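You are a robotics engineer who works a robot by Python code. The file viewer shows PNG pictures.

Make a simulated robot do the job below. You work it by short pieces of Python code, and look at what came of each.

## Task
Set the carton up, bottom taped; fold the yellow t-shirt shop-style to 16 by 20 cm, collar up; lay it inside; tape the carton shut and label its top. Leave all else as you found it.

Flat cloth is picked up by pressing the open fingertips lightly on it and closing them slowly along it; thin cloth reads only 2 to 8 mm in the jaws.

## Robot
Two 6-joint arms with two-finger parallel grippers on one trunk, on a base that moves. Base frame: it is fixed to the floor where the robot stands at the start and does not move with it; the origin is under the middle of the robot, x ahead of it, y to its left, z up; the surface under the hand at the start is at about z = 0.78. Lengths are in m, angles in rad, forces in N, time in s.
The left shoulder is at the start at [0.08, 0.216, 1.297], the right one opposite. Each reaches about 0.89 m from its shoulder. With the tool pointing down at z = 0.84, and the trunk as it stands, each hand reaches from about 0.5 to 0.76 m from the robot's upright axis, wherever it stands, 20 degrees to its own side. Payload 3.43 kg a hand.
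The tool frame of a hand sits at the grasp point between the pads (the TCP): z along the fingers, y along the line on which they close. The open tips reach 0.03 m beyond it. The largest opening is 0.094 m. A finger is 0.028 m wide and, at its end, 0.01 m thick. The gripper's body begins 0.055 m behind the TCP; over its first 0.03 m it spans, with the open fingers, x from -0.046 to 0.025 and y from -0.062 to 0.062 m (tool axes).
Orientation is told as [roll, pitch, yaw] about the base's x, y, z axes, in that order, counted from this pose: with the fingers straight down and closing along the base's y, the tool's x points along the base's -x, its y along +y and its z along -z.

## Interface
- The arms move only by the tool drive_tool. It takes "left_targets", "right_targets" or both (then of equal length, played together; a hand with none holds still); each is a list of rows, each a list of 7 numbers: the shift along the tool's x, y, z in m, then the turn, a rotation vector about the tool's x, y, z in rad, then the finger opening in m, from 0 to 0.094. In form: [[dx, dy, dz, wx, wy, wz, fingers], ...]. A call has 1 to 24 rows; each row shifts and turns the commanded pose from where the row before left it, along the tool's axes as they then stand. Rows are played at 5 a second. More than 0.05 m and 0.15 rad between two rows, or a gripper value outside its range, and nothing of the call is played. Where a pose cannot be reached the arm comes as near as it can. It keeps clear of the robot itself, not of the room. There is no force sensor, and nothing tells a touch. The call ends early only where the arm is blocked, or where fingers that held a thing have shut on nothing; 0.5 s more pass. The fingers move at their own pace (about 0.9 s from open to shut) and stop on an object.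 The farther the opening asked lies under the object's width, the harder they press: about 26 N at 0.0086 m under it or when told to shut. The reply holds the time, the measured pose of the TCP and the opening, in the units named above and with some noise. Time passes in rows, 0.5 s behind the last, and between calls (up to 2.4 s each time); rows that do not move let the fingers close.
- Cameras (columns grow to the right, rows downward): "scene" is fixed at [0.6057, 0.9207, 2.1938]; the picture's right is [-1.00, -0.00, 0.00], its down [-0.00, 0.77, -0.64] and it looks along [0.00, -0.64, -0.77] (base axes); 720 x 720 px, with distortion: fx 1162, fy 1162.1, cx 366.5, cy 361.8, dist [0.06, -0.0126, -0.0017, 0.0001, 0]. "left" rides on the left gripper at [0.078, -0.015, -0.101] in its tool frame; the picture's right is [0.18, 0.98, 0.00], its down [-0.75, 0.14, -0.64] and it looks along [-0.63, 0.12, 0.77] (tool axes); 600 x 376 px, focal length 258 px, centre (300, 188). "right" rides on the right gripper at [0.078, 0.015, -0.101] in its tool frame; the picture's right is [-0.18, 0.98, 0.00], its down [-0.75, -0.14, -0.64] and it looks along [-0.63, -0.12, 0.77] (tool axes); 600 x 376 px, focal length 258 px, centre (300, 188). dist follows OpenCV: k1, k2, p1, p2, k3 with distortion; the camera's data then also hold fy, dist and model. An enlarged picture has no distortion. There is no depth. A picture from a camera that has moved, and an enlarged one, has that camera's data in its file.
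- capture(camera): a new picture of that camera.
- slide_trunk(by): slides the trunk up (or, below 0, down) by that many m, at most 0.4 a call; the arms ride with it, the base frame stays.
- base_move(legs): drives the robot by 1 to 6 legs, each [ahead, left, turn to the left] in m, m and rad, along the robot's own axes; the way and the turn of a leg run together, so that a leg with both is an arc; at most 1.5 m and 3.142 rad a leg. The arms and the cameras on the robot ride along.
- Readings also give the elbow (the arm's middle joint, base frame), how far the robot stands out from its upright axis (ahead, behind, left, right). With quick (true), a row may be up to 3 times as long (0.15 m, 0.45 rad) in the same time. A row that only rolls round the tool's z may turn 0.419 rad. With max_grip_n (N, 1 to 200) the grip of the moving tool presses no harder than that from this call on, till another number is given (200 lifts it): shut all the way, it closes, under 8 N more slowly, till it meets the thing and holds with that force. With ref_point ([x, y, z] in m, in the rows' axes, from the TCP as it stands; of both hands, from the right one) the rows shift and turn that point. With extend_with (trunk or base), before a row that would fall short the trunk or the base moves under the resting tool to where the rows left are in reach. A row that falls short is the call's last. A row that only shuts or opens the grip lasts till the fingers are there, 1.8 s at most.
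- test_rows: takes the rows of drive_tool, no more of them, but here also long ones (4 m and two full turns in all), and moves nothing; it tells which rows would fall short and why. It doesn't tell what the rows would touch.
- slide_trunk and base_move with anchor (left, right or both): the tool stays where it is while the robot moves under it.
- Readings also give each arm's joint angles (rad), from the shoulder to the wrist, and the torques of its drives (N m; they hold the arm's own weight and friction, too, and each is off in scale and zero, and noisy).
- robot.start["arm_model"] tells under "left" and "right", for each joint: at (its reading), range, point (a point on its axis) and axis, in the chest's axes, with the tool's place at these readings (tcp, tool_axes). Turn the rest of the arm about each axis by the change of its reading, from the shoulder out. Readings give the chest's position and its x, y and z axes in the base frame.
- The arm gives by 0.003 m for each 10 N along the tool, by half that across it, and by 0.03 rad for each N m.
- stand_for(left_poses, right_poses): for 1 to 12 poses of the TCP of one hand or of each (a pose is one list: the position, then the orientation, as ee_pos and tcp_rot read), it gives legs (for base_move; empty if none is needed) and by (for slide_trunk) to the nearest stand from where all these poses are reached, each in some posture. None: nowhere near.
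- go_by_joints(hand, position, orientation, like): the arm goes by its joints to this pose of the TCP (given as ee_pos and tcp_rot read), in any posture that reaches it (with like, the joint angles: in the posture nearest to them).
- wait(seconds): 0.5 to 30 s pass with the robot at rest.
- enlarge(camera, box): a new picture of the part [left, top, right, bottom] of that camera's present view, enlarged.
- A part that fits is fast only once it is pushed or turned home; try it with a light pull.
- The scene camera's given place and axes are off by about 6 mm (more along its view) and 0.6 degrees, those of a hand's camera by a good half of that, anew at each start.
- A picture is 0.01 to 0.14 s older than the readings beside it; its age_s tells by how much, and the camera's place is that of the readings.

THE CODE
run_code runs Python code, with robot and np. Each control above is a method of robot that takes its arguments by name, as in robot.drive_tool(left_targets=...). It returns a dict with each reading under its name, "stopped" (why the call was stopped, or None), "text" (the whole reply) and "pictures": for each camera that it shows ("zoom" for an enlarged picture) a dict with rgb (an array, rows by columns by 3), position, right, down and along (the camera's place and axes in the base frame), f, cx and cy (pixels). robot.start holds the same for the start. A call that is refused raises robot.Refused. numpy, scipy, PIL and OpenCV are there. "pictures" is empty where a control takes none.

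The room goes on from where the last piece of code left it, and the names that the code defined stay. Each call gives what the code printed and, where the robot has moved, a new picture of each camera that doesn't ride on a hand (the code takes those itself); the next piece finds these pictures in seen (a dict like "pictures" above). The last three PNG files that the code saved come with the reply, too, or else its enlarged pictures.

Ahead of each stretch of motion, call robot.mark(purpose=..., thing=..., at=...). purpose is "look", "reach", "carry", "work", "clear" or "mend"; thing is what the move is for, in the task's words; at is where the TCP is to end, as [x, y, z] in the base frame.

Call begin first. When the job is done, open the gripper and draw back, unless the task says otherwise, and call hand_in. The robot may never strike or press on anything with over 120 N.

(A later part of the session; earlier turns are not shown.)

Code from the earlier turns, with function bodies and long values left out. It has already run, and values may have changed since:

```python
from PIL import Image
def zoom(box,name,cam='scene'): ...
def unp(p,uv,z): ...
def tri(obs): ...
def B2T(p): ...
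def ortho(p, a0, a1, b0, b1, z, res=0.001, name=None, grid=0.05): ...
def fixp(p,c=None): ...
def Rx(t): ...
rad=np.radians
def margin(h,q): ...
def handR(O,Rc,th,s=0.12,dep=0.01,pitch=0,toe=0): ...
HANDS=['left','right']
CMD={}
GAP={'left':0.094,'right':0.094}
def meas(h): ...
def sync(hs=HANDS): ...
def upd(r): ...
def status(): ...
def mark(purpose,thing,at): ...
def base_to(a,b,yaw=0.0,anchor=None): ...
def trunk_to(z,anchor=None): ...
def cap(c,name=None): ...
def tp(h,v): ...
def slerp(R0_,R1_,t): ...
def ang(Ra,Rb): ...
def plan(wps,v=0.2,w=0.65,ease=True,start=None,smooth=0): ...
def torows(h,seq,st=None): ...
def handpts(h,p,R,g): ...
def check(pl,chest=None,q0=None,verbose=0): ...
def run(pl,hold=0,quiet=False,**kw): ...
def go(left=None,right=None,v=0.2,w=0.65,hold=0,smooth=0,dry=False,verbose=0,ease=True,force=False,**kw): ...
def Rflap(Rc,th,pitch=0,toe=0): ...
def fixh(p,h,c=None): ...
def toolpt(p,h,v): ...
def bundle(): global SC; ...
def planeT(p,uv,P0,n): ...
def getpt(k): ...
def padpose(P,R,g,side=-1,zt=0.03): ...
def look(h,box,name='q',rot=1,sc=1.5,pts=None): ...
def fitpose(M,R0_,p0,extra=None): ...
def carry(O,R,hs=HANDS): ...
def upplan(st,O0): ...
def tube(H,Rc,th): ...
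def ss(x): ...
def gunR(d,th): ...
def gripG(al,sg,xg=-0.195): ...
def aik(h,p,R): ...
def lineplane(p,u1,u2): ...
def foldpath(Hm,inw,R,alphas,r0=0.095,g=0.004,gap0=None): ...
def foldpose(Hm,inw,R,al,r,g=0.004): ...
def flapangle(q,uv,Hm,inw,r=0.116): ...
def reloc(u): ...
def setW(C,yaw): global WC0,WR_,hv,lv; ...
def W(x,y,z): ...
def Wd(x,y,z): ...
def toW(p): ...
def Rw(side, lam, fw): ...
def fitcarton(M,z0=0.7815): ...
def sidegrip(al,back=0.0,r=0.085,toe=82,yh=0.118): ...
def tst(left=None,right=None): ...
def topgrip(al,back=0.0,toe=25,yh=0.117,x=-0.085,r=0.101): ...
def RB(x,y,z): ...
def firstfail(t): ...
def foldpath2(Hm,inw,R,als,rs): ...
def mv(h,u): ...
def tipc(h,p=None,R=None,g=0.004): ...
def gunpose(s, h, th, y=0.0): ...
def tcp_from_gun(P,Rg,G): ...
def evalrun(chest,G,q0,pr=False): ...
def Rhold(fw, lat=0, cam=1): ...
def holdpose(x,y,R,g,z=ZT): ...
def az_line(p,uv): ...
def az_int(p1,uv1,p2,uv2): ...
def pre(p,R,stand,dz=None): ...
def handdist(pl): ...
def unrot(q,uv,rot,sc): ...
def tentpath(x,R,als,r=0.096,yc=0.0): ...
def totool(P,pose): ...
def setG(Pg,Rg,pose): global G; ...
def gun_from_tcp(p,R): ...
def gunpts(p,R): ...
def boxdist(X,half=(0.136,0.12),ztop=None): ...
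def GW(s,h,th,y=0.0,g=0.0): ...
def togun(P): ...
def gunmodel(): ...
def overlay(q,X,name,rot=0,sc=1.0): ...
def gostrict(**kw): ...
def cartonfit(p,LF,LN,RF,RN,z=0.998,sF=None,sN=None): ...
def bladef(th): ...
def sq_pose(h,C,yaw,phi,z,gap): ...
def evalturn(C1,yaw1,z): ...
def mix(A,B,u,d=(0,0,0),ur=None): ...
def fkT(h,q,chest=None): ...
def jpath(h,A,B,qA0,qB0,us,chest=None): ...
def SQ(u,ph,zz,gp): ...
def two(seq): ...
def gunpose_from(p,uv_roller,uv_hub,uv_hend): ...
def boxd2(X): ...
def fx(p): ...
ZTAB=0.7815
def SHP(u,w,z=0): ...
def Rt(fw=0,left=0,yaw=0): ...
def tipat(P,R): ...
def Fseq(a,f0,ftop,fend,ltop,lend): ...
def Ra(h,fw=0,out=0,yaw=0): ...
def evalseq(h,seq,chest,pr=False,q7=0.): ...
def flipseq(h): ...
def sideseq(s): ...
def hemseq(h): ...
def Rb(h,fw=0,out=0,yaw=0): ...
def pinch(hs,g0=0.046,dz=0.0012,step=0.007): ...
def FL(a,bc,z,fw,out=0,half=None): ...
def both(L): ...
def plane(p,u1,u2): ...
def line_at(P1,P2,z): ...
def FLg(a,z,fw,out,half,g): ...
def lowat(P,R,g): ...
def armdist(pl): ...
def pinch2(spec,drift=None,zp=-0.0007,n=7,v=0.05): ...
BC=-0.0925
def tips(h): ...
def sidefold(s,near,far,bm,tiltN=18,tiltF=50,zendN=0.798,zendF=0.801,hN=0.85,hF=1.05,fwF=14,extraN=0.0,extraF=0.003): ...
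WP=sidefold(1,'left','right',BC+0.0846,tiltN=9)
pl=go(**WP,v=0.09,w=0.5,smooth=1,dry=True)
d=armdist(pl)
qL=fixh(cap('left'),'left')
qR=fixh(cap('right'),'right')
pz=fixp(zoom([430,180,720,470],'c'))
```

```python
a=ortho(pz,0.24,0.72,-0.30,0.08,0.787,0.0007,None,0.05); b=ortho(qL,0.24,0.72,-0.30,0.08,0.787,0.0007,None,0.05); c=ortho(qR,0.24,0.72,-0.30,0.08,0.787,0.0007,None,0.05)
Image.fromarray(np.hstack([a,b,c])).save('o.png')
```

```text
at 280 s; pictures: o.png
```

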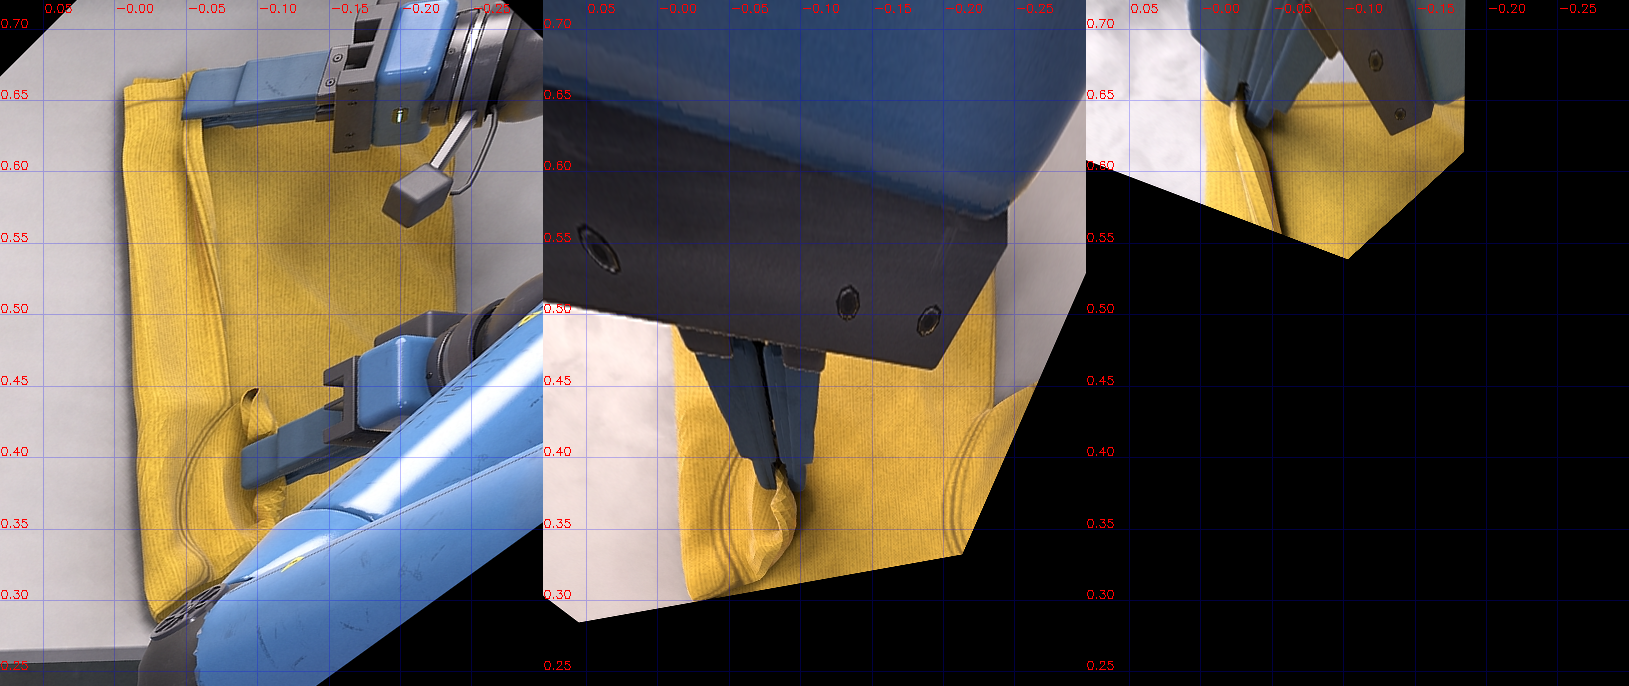

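```python
pL,RL=CMD['left']; pR,RR=CMD['right']; upR=RR[:,1]*np.sign(RR[2,1])
pR1=pR+[0,-0.012,0]; pR2=pR1+upR*0.010
pL1=pL+[0,0.005,-0.001]
Lw_=[(pL1,RL,0.0),(pL1+[0,0,0.001],RL,0.04),(pL1+[0,-0.05,0.002],RL,0.04),(pL1+[0,-0.055,0.04],RL,0.04)]
Rw_=[(pR1,RR,0.0),(pR2,RR,0.024),(pR2+[0,-0.035,0.003],RR,0.024),(pR2+[0,-0.06,0.04],RR,0.024)]
pl=plan({'left':Lw_,'right':Rw_},v=[0.04,0.03,0.06,0.1],ease=False); check(pl); print(armdist(pl).min())
mark('clear','yellow t-shirt',Lw_[-1][0])
r=run(pl)
qL=fixh(cap('left'),'left'); qR=fixh(cap('right'),'right'); pz=fixp(zoom([430,180,720,470],'c'))
```

```text
check left rows 10 ikerr 0.0000 margin 0.07 dq 0.05 handzmin 0.7935 armzmin 0.903 q [-0.92 -0.    1.82 -0.1  -1.94  0.89]
check right rows 10 ikerr 0.0001 margin 0.78 dq 0.07 handzmin 0.7899 armzmin 0.851 q [-0.11  0.17  1.38  0.86 -1.22  0.06]
0.032
["left joints allow a turn about the tool's z of: [3.84, -2.094]", "right joints allow a turn about the tool's z of: [2.793, -2.967]"]
left p [ 0.3851 -0.1461  0.8668] err mm [ 0.1 -1.6  0.2] rot err [-0.002 -0.002  0.002] gap 0.0401 q [-0.92 -0.    1.82 -0.1  -1.94  0.89] tau [ 0.01 11.54  6.92 -0.08 -0.08  0.09]
right p [ 0.632  -0.1284  0.8674] err mm [-0.8 -0.2  0. ] rot err [-0.002  0.002 -0.   ] gap 0.0238 q [-0.12  0.17  1.38  0.85 -1.23  0.06] tau [-1.2  12.61  4.79  0.4  -0.06 -0.1 ]
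t 282.7 chest [ 0.0913 -0.1131  1.3898] yaw 0.1 stopped None
at 283 s; pictures: scene, left.png, right.png, c.png
```

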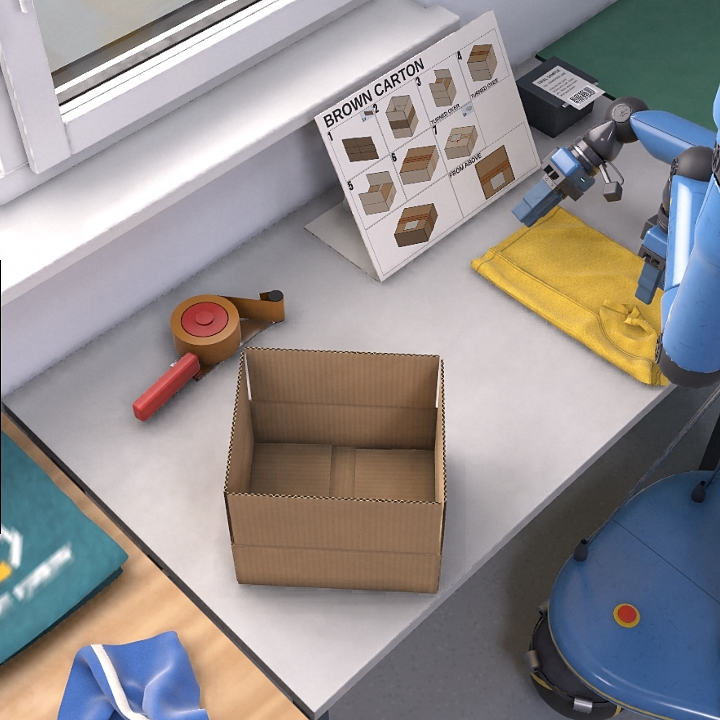

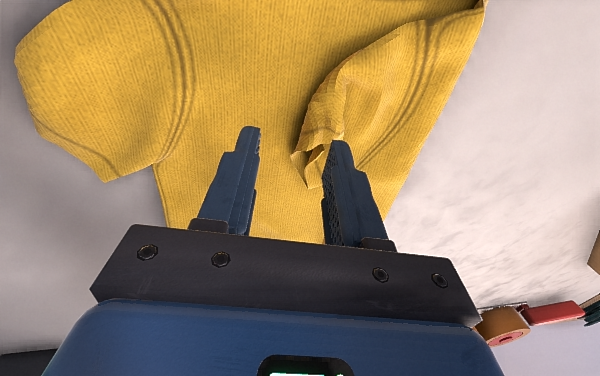

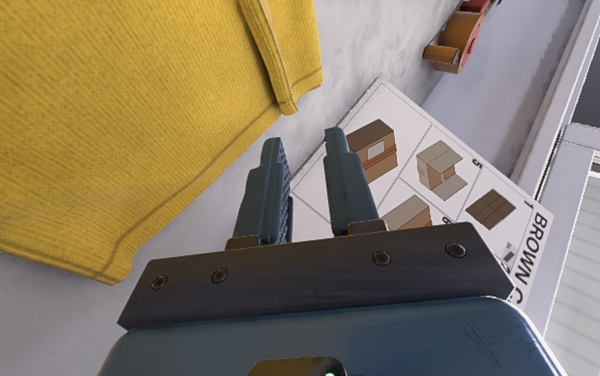

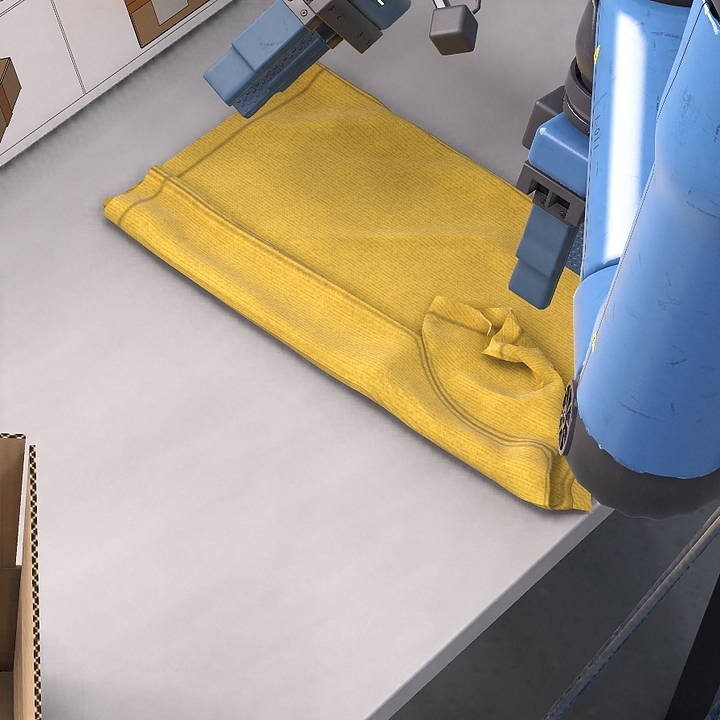

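```python
a=ortho(pz,0.24,0.72,-0.33,0.05,0.787,0.0007,None,0.05); b=ortho(qL,0.24,0.72,-0.33,0.05,0.787,0.0007,None,0.05); c=ortho(qR,0.24,0.72,-0.33,0.05,0.787,0.0007,None,0.05)
Image.fromarray(np.hstack([a,b,c])).save('o.png')
for n,u1,u2 in [('flap tip',(483,352),(332,146)),('lower corner',(437,297),(308,189))]:
    X,e=tri([(pz,u1),(qL,u2)]); print(n,B2T(X).round(4),np.round(e,4))
q1=look('left',[260,10,440,200],'ql',rot=2); z1=zoom([580,280,680,380],'c')
```

```text
flap tip [ 0.4009 -0.0992  0.7913] [0.0029 0.0029]
lower corner [ 0.4476 -0.1106  0.7957] [0.0002 0.0002]
at 283 s; pictures: o.png, ql.png, c.png
```

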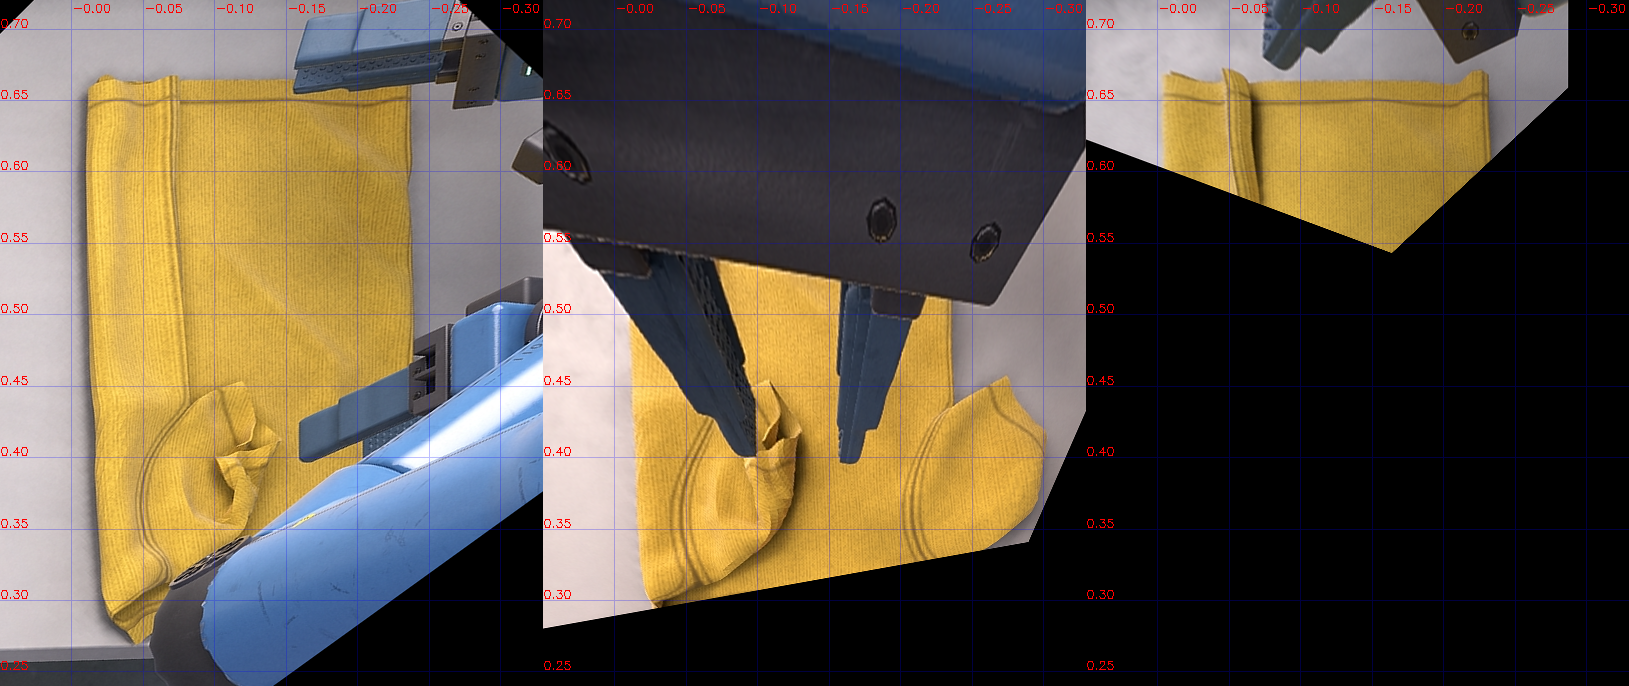

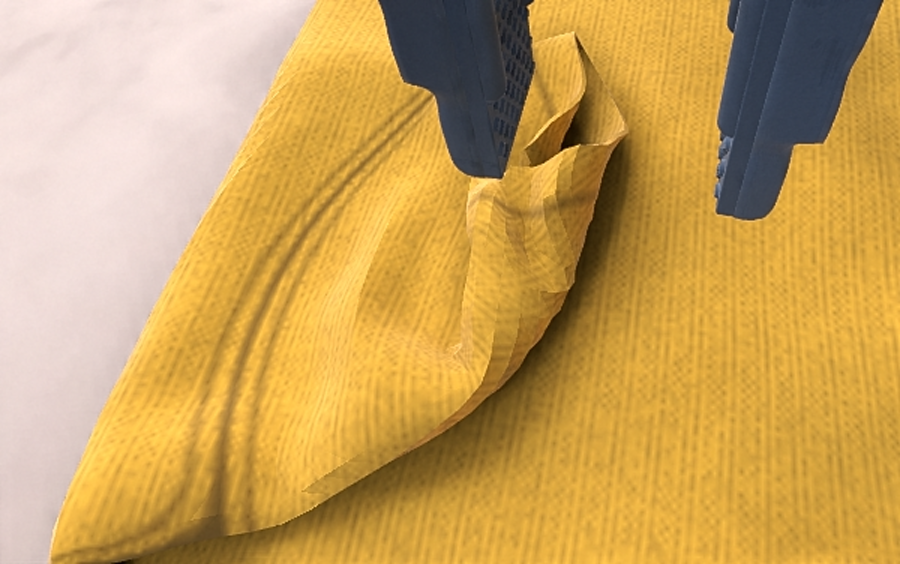

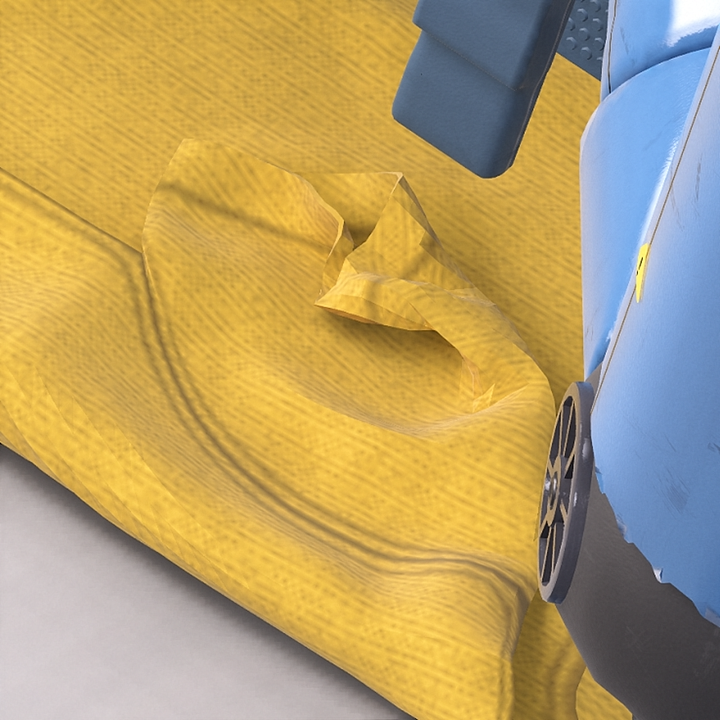

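```python
import inspect
status()
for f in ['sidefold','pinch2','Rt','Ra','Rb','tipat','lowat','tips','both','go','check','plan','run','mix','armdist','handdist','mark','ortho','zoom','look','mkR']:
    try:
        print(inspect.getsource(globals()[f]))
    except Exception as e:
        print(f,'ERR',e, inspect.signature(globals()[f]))
```

```text
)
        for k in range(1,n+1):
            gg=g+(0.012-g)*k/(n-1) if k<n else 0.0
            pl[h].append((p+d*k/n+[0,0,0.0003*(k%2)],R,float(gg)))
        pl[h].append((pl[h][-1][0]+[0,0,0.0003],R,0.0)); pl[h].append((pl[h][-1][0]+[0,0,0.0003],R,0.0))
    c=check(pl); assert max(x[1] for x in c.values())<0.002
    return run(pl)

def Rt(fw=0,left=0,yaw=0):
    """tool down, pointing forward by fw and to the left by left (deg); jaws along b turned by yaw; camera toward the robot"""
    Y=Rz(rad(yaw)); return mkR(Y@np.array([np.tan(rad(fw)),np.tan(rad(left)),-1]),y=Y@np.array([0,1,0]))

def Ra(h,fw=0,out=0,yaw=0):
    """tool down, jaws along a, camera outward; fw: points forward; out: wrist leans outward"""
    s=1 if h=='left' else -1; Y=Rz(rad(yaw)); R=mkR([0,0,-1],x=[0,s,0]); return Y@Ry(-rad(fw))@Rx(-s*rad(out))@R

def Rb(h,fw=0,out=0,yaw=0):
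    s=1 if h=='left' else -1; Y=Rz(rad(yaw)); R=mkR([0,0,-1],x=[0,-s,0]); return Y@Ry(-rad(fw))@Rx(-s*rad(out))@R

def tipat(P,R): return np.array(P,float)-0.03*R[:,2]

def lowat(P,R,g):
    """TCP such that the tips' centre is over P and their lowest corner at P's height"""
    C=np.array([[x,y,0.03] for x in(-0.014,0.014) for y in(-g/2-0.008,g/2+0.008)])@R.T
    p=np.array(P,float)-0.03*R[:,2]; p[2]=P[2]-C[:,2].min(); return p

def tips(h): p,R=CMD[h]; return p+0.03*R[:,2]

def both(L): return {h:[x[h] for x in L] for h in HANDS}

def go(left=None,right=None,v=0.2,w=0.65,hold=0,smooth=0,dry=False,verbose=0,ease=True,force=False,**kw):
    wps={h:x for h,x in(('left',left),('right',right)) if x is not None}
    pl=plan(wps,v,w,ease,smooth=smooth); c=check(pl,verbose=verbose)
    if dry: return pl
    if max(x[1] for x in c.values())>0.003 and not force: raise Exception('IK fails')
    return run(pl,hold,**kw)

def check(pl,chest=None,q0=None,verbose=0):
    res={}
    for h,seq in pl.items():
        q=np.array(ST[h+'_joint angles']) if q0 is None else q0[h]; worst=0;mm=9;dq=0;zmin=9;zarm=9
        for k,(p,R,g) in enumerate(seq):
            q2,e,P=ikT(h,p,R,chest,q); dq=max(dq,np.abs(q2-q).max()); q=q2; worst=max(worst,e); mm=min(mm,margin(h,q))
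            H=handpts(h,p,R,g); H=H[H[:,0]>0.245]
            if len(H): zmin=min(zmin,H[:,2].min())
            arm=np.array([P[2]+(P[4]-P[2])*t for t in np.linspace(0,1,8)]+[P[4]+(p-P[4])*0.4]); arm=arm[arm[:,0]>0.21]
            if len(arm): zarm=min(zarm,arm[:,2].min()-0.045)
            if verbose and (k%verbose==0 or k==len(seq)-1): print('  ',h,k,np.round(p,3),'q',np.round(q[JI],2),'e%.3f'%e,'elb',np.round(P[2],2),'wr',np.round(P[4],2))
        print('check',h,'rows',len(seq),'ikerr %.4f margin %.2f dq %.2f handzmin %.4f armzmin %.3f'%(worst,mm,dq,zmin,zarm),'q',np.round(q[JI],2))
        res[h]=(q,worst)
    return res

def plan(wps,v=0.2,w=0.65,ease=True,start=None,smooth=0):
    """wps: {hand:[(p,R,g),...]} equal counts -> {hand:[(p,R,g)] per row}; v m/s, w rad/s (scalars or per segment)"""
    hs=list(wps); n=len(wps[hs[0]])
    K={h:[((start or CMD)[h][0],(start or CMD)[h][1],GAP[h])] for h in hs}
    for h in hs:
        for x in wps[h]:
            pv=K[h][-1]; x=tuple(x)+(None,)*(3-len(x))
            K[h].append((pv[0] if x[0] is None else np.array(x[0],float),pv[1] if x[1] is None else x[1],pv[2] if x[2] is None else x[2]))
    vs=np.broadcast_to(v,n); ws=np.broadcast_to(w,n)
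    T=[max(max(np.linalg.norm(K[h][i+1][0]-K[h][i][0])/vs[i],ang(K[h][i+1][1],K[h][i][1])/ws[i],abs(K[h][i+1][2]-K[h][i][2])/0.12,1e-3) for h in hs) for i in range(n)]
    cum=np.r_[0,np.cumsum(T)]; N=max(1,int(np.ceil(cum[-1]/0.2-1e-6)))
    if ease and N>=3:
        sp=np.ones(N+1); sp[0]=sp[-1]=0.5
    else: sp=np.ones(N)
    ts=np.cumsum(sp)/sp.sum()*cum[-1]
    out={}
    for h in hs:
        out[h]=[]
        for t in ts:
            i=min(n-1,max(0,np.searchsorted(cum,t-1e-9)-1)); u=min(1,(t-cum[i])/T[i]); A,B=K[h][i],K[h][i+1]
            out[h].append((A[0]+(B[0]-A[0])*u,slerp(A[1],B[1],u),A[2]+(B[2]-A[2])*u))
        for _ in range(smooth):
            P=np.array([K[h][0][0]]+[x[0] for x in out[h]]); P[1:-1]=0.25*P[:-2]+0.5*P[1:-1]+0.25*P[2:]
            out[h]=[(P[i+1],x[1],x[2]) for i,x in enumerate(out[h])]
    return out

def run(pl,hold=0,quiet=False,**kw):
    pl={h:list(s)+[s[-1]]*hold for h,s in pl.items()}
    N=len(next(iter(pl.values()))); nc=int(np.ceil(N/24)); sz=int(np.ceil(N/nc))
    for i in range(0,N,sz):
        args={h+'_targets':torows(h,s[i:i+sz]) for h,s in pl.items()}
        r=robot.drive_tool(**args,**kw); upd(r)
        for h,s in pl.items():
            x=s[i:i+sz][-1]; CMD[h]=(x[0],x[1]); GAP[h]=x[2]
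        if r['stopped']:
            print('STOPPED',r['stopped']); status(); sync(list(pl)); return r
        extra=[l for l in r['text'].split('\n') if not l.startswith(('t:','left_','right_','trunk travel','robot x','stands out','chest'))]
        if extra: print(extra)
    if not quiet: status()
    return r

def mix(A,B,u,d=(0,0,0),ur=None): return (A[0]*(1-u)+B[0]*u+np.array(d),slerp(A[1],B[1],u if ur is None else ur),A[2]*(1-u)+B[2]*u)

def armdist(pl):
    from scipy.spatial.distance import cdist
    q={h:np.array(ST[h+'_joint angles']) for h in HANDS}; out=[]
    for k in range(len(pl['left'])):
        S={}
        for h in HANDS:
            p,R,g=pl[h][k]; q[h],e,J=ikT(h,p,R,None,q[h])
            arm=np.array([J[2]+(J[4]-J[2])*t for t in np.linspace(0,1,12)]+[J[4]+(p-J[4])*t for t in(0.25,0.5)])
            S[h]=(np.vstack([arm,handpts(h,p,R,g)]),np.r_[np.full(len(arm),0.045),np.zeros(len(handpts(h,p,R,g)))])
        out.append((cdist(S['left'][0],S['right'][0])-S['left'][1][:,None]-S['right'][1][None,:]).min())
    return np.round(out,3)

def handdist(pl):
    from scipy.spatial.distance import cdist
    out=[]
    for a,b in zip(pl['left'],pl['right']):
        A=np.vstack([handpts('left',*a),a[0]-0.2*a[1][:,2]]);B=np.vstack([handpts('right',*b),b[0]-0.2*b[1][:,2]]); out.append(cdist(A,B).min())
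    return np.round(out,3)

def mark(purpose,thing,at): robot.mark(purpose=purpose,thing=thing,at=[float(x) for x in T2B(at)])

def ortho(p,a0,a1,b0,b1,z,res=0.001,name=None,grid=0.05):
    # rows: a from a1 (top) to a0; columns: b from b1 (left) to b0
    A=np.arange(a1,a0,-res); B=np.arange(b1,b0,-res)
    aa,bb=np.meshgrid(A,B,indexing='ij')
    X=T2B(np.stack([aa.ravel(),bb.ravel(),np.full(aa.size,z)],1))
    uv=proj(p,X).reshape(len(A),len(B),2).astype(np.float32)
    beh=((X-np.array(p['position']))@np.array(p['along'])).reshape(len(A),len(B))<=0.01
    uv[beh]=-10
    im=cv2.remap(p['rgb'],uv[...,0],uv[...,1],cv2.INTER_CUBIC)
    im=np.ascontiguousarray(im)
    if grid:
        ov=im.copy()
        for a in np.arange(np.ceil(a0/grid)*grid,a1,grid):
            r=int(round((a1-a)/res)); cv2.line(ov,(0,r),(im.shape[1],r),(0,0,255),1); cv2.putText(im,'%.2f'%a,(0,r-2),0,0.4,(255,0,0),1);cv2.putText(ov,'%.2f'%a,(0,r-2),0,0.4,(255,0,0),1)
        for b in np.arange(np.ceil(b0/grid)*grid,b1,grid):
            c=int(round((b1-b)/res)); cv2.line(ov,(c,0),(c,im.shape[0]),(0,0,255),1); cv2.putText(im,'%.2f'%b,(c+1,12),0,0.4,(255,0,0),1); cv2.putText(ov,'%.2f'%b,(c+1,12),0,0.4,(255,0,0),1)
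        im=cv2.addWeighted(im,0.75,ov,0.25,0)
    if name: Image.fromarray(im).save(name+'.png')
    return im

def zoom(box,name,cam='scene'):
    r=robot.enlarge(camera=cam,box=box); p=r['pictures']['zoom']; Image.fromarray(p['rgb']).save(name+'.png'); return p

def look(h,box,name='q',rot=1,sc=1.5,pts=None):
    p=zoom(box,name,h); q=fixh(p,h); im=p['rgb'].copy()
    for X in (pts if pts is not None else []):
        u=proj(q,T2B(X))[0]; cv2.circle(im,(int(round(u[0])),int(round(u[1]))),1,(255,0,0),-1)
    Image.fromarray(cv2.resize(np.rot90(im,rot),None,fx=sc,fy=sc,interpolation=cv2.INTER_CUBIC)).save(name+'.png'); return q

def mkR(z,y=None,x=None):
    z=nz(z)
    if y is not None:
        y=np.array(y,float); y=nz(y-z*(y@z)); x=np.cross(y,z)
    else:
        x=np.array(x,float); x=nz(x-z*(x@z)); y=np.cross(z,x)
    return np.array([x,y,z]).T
at 283 s; pictures: none, as the robot has not moved
```

```python
status()
p=zoom([430,180,720,470],'s1'); q=fixp(p); ortho(q,0.22,0.75,-0.38,0.12,ZTAB+0.004,0.0006,'o1')
pp=cap('scene') if True else None
```

```text
left p [ 0.3851 -0.1461  0.8668] err mm [ 0.1 -1.6  0.2] rot err [-0.002 -0.002  0.002] gap 0.0401 q [-0.92 -0.    1.82 -0.1  -1.94  0.89] tau [ 0.01 11.54  6.92 -0.08 -0.08  0.09]
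right p [ 0.632  -0.1284  0.8674] err mm [-0.8 -0.2  0. ] rot err [-0.002  0.002 -0.   ] gap 0.0238 q [-0.12  0.17  1.38  0.85 -1.23  0.06] tau [-1.2  12.61  4.79  0.4  -0.06 -0.1 ]
t 282.7 chest [ 0.0913 -0.1131  1.3898] yaw 0.1 stopped None
at 283 s; pictures: s1.png, o1.png, scene.png
```

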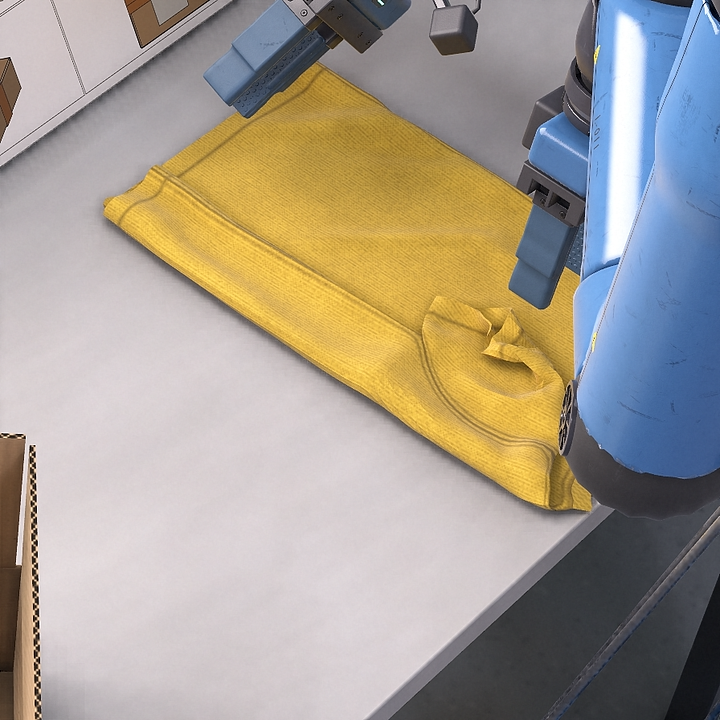

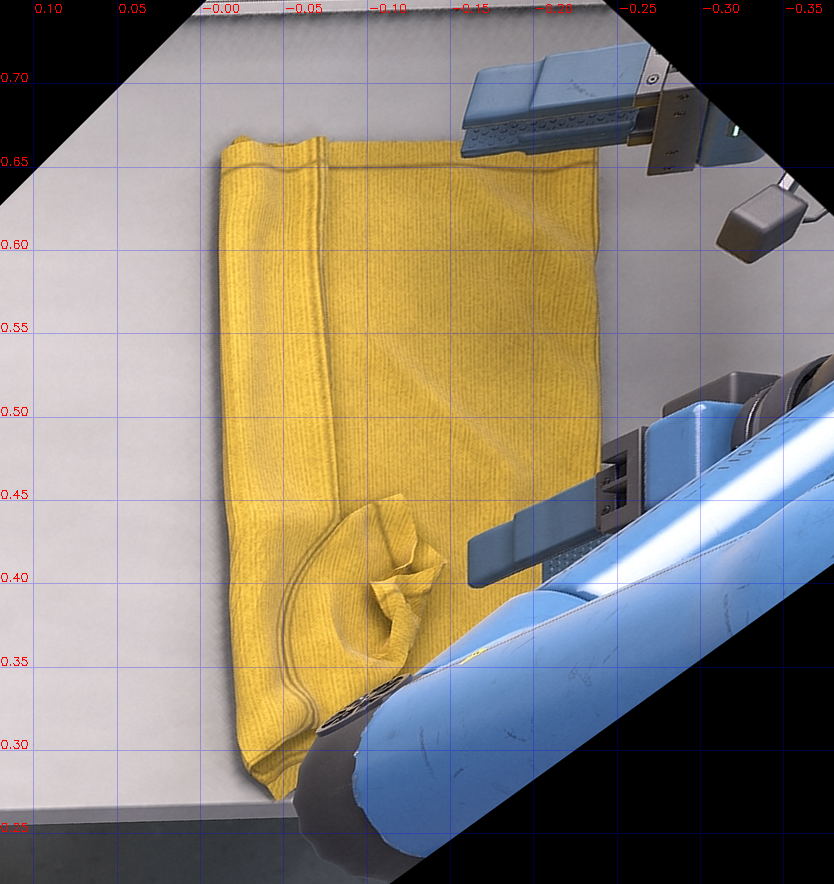

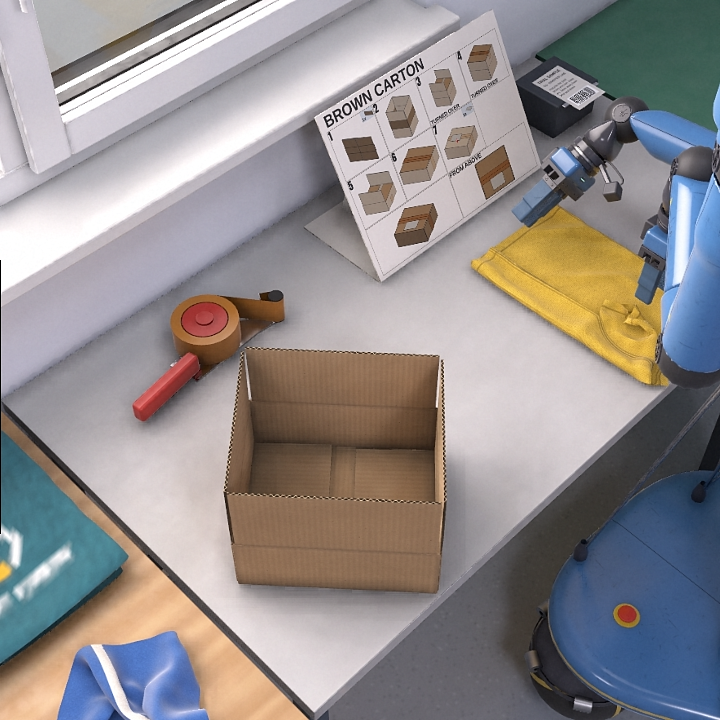

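```python
pl_=cap('left'); pr_=cap('right')
ql=fixh(pl_,'left'); qr=fixh(pr_,'right')
a=ortho(ql,0.22,0.75,-0.38,0.12,ZTAB+0.004,0.0007); b=ortho(qr,0.22,0.75,-0.38,0.12,ZTAB+0.004,0.0007)
Image.fromarray(np.hstack([a,b])).save('o2.png')
```

```text
at 283 s; pictures: left.png, right.png, o2.png
```

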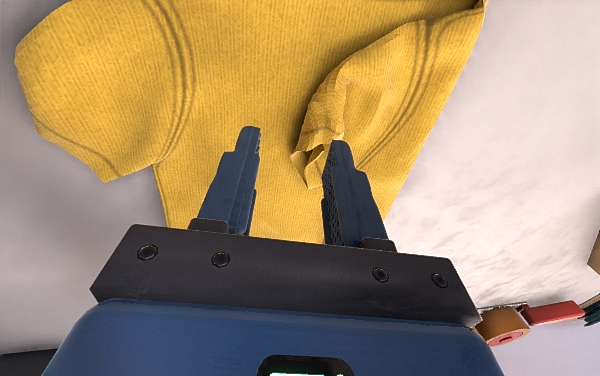

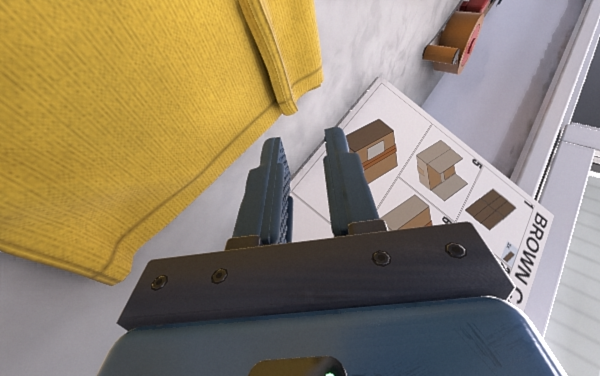

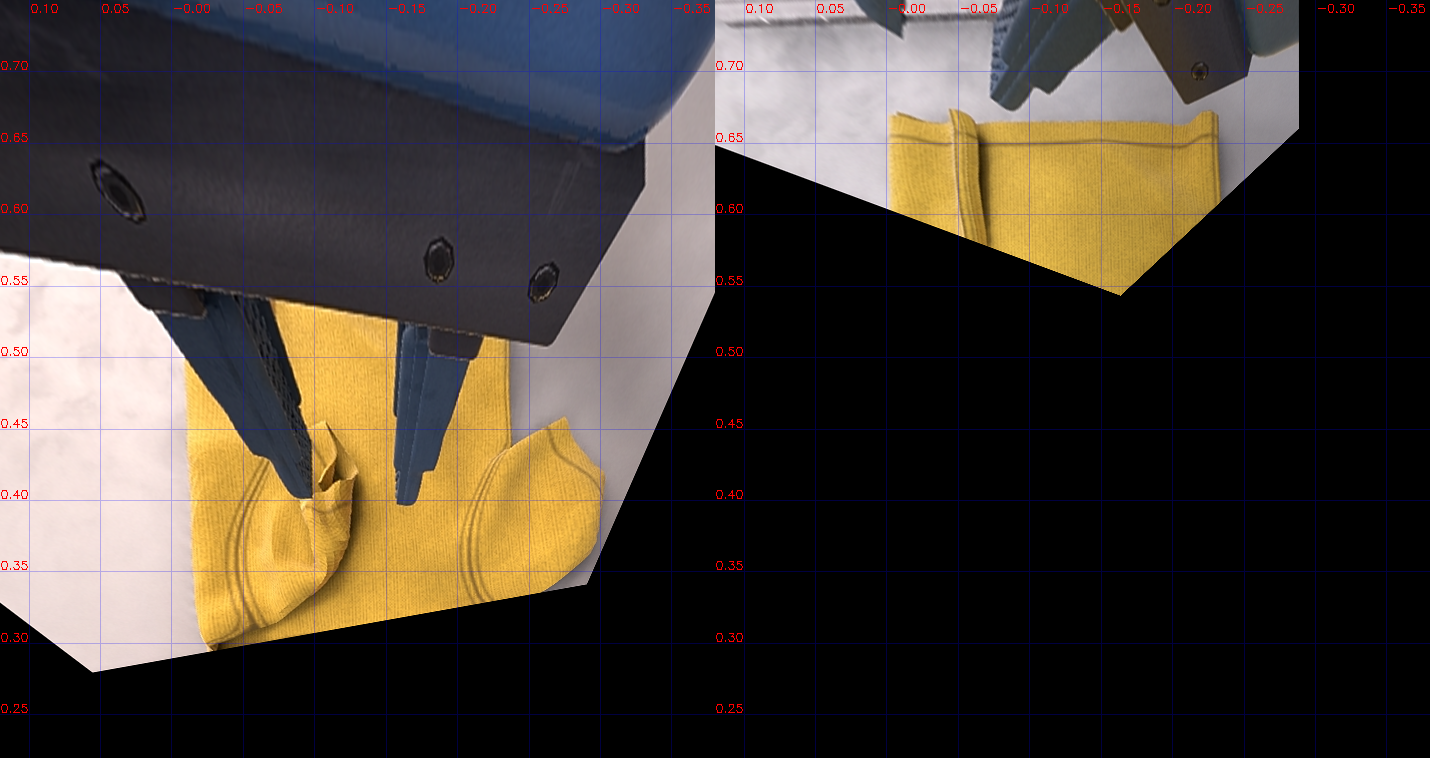

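```python
p1=zoom([590,285,660,355],'s1'); q1=fixp(p1)
q2=look('left',[270,50,420,200],'h1',rot=2,sc=1.2)
print(q2['rgb'].shape)
```

```text
(376, 600, 3)
at 283 s; pictures: s1.png, h1.png
```

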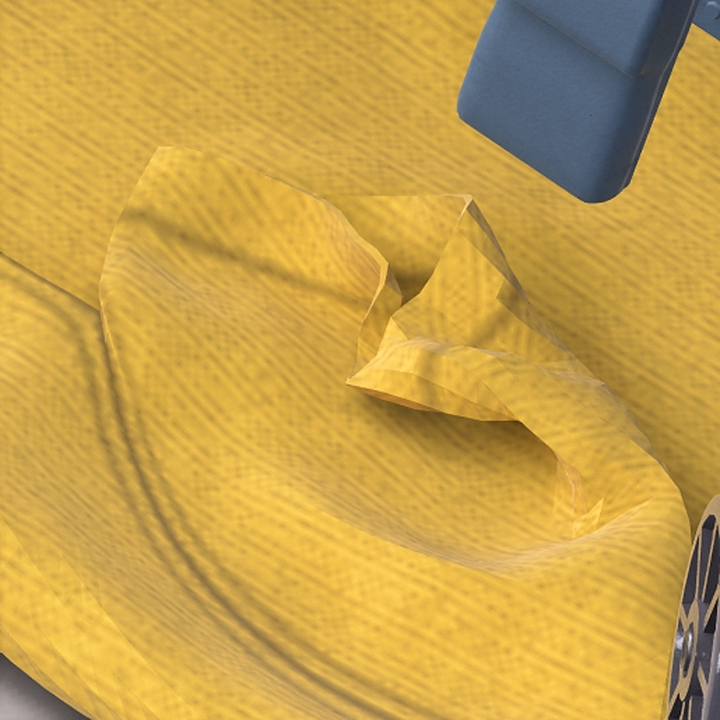

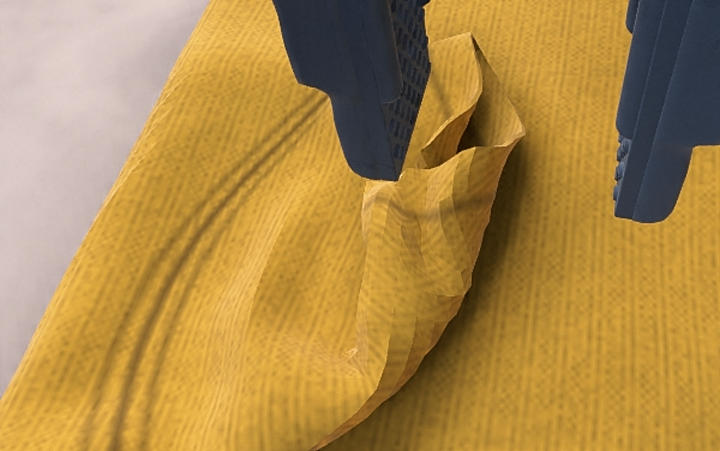

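```python
for nm,a,b in [('armpit corner',(158,148),(470,33)),('cuff pt',(468,198),(525,132)),('mid',(386,265),(482,82)),('tip',(348,382),(366,181)),('nick',(600,500),(353,348))]:
    X=tri(q1,a,q2,unrot(q2,b,2,1.2)) if len(inspect.signature(tri).parameters)==4 else tri([(q1,a),(q2,unrot(q2,b,2,1.2))])
    print(nm,X if not isinstance(X,tuple) else (np.round(B2T(X[0]),4),np.round(X[1],4)))
```

```text
armpit corner (array([ 0.448 , -0.1105,  0.7954]), array([0.0006, 0.0006]))
cuff pt (array([ 0.4071, -0.1341,  0.8019]), array([0.0021, 0.0021]))
mid (array([ 0.4148, -0.1192,  0.8003]), array([0.0089, 0.0089]))
tip (array([ 0.3957, -0.0935,  0.7951]), array([0.0003, 0.0003]))
nick (array([ 0.3538, -0.1033,  0.7945]), array([0.0001, 0.0001]))
at 283 s; pictures: none, as the robot has not moved
```

```python
Rbr=Rt(0,6); g=0.04
def LB(b,z,a=0.384): return (lowat(np.array([a,b,z]),Rbr,g),Rbr,g)
RF_=Rt(14); RN_=Rt()
hovL=(lowat(np.array([0.64,-0.214,0.825]),RF_,0.036),RF_,0.036)
hovR=(lowat(np.array([0.385,-0.283,0.825]),RN_,0.042),RN_,0.042)
R0=CMD['right'][1]; A=(CMD['right'][0],R0,GAP['right'])
midR=(np.array([0.53,-0.335,0.885]),slerp(R0,RN_,0.85),0.042)
Lw=[LB(-0.062,0.822),LB(-0.051,0.7937),LB(-0.10,0.7937),LB(-0.135,0.796)]
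Rw_=[mix(A,midR,0.35,(0.015,0,0.005)),mix(A,midR,0.55,(0.02,-0.01,0.005)),mix(A,midR,0.8,(0.012,-0.008,0)),midR]
plA=plan({'left':Lw,'right':Rw_},v=[0.2,0.16,0.16,0.16],w=0.7)
c=check(plA); print(armdist(plA))
for x in plA['left']: print(np.round(x[0],3))
```

```text
check left rows 9 ikerr 0.0000 margin 0.08 dq 0.08 handzmin 0.7935 armzmin 0.904 q [-0.89 -0.05  1.76 -0.07 -1.79  0.88]
check right rows 9 ikerr 0.0000 margin 0.16 dq 0.12 handzmin 0.8311 armzmin 0.907 q [ 0.1   0.01  1.87  0.14 -1.85 -0.04]
[0.067 0.084 0.111 0.132 0.146 0.137 0.128 0.109 0.1  ]
[ 0.385 -0.127  0.864]
[ 0.384 -0.092  0.859]
[ 0.384 -0.064  0.852]
[ 0.384 -0.058  0.837]
[ 0.384 -0.061  0.826]
[ 0.384 -0.084  0.826]
[ 0.384 -0.107  0.827]
[ 0.384 -0.128  0.828]
[ 0.384 -0.138  0.829]
at 283 s; pictures: none, as the robot has not moved
```

```python
Ls=[LB(b,z) for b,z in [(-0.125,0.832),(-0.09,0.826),(-0.058,0.814),(-0.049,0.797),(-0.058,0.7937),(-0.08,0.7937),(-0.104,0.794),(-0.128,0.796),(-0.148,0.806)]]
plA={'left':Ls,'right':plan({'left':Lw,'right':Rw_},v=[0.2,0.16,0.16,0.16],w=0.7)['right']}
st={h:plA[h][-1] for h in HANDS}
G0=dict(GAP); GAP['left'],GAP['right']=st['left'][2],st['right'][2]
Lw2=[mix(st['left'],hovL,0.15,(0,0.003,0.03)),mix(st['left'],hovL,0.55,(0,0.03,0.04)),mix(st['left'],hovL,0.88,(0.01,0.02,0.025)),hovL]
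Rw2=[mix(st['right'],hovR,0.2,(0,-0.02,0.003)),mix(st['right'],hovR,0.6,(0,-0.04,0.01)),mix(st['right'],hovR,0.9,(0,-0.02,0.01)),hovR]
plB=plan({'left':Lw2,'right':Rw2},v=0.2,w=0.7,start=st,smooth=1)
GAP.update(G0)
plAB={h:plA[h]+plB[h] for h in HANDS}
c=check(plAB); print(armdist(plAB))
```

```text
check left rows 18 ikerr 0.0000 margin 0.11 dq 0.14 handzmin 0.7935 armzmin 0.904 q [-0.66  0.49  1.11 -0.15 -1.4   0.67]
check right rows 18 ikerr 0.0000 margin 0.15 dq 0.12 handzmin 0.8250 armzmin 0.907 q [-0.21 -0.38  2.13 -0.   -1.75  0.21]
[0.073 0.085 0.114 0.139 0.146 0.138 0.127 0.106 0.086 0.087 0.086 0.087 0.088 0.073 0.072 0.047 0.056 0.077]
at 283 s; pictures: none, as the robot has not moved
```

```python
mark('work','yellow t-shirt: smooth the folded-in sleeve',Ls[-1][0])
r=run(plA,quiet=True)
if not r['stopped']:
    mark('reach','yellow t-shirt: right sleeve and hem corner',hovR[0])
    r=run(plB)
p=zoom([430,180,720,470],'s1'); q=fixp(p)
ql=fixh(cap('left'),'left'); qr=fixh(cap('right'),'right')
ims=[ortho(x,0.22,0.75,-0.38,0.06,ZTAB+0.004,0.0008) for x in(q,ql,qr)]
Image.fromarray(np.hstack(ims)).save('o2.png')
```

```text
["left joints allow a turn about the tool's z of: [3.84, -2.094]", "right joints allow a turn about the tool's z of: [2.967, -2.967]"]
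["left joints allow a turn about the tool's z of: [3.665, -2.269]", "right joints allow a turn about the tool's z of: [2.793, -3.142]"]
left p [ 0.6331 -0.2142  0.8582] err mm [ 0.4 -0.2  0.7] rot err [-0.003  0.001 -0.002] gap 0.0373 q [-0.65  0.48  1.11 -0.14 -1.4   0.66] tau [-0.49 22.14  7.37 -0.05  0.28  0.01]
right p [ 0.3843 -0.2829  0.8549] err mm [-0.7  0.1 -0.1] rot err [ 0.    -0.004  0.004] gap 0.0418 q [-0.21 -0.39  2.13  0.   -1.74  0.21] tau [-0.49  3.16  4.74 -0.17 -0.19 -0.25]
t 287.5 chest [ 0.0913 -0.1126  1.3898] yaw 0.1 stopped None
at 288 s; pictures: scene, left.png, right.png, o2.png
```

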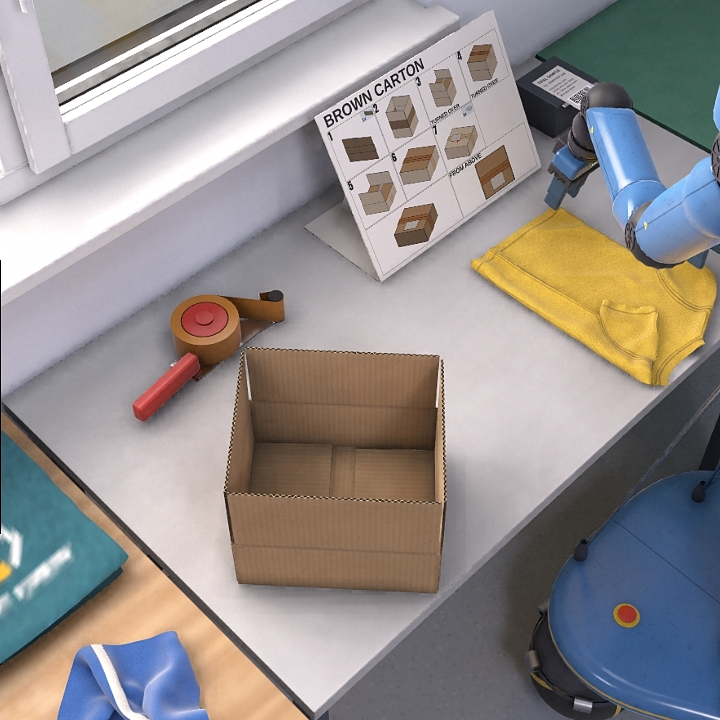

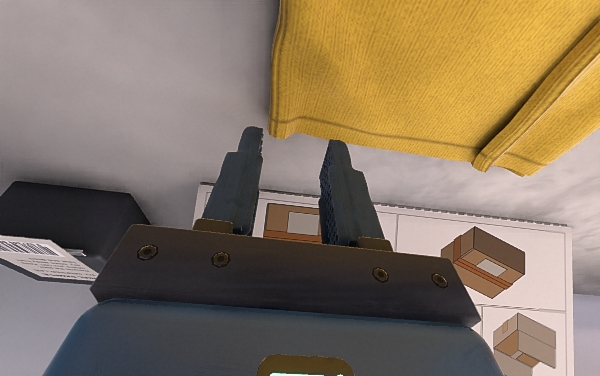

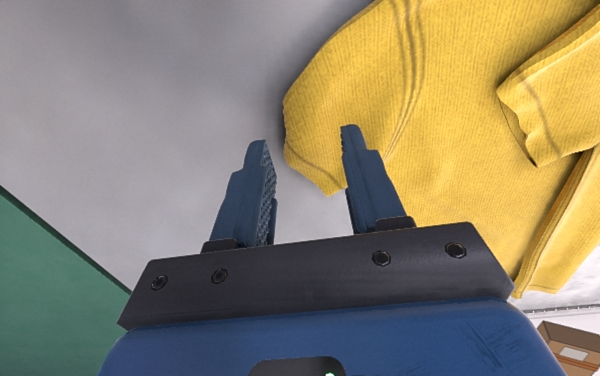

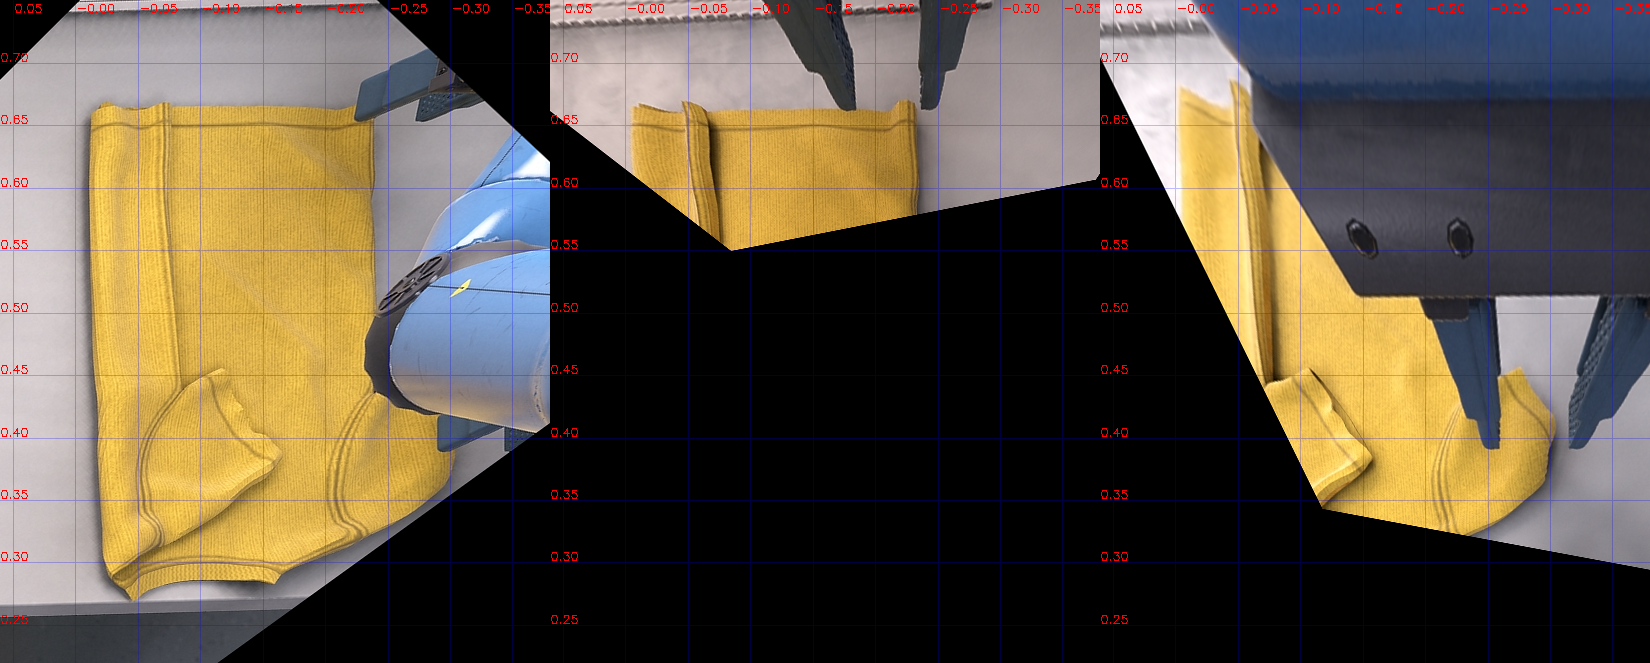

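```python
PL=np.array([0.642,-0.2185,ZTAB]); PR=np.array([0.39,-0.2835,ZTAB])
mark('reach','yellow t-shirt: pinch right sleeve and hem corner',PR+[0,0,0.03])
r=pinch2({'left':(PL,RF_,0.036),'right':(PR,RN_,0.042)},drift={'left':(0,0.010,0),'right':(0,0.012,0)},n=3)
p=zoom([430,180,720,470],'s1'); q=fixp(p)
ql=fixh(cap('left'),'left'); qr=fixh(cap('right'),'right')
ims=[ortho(x,0.22,0.75,-0.38,0.06,ZTAB+0.004,0.0008) for x in(q,ql,qr)]
Image.fromarray(np.hstack(ims)).save('o2.png')
```

```text
check left rows 10 ikerr 0.0000 margin 0.66 dq 0.07 handzmin 0.7806 armzmin 0.887 q [-0.65  0.51  0.93 -0.15 -1.25  0.68]
check right rows 10 ikerr 0.0000 margin 0.30 dq 0.05 handzmin 0.7806 armzmin 0.889 q [-0.25 -0.36  1.98  0.   -1.62  0.25]
["left joints allow a turn about the tool's z of: [3.665, -2.269]", "right joints allow a turn about the tool's z of: [2.618, -3.142]"]
left p [ 0.6352 -0.2099  0.8153] err mm [ 0.4 -1.4  1.1] rot err [-0.003 -0.002 -0.002] gap 0.0031 q [-0.65  0.51  0.94 -0.15 -1.25  0.68] tau [-0.17 20.82  7.1  -0.26  0.08  0.01]
right p [ 0.3897 -0.271   0.8125] err mm [-0.3  0.5  0.8] rot err [-0.002  0.002  0.002] gap 0.0052 q [-0.26 -0.36  1.98 -0.   -1.63  0.26] tau [-1.46  2.1   3.68 -0.23 -0.22 -0.12]
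t 289.7 chest [ 0.0909 -0.1127  1.3898] yaw 0.1 stopped None
at 290 s; pictures: scene, left.png, right.png, o2.png
```

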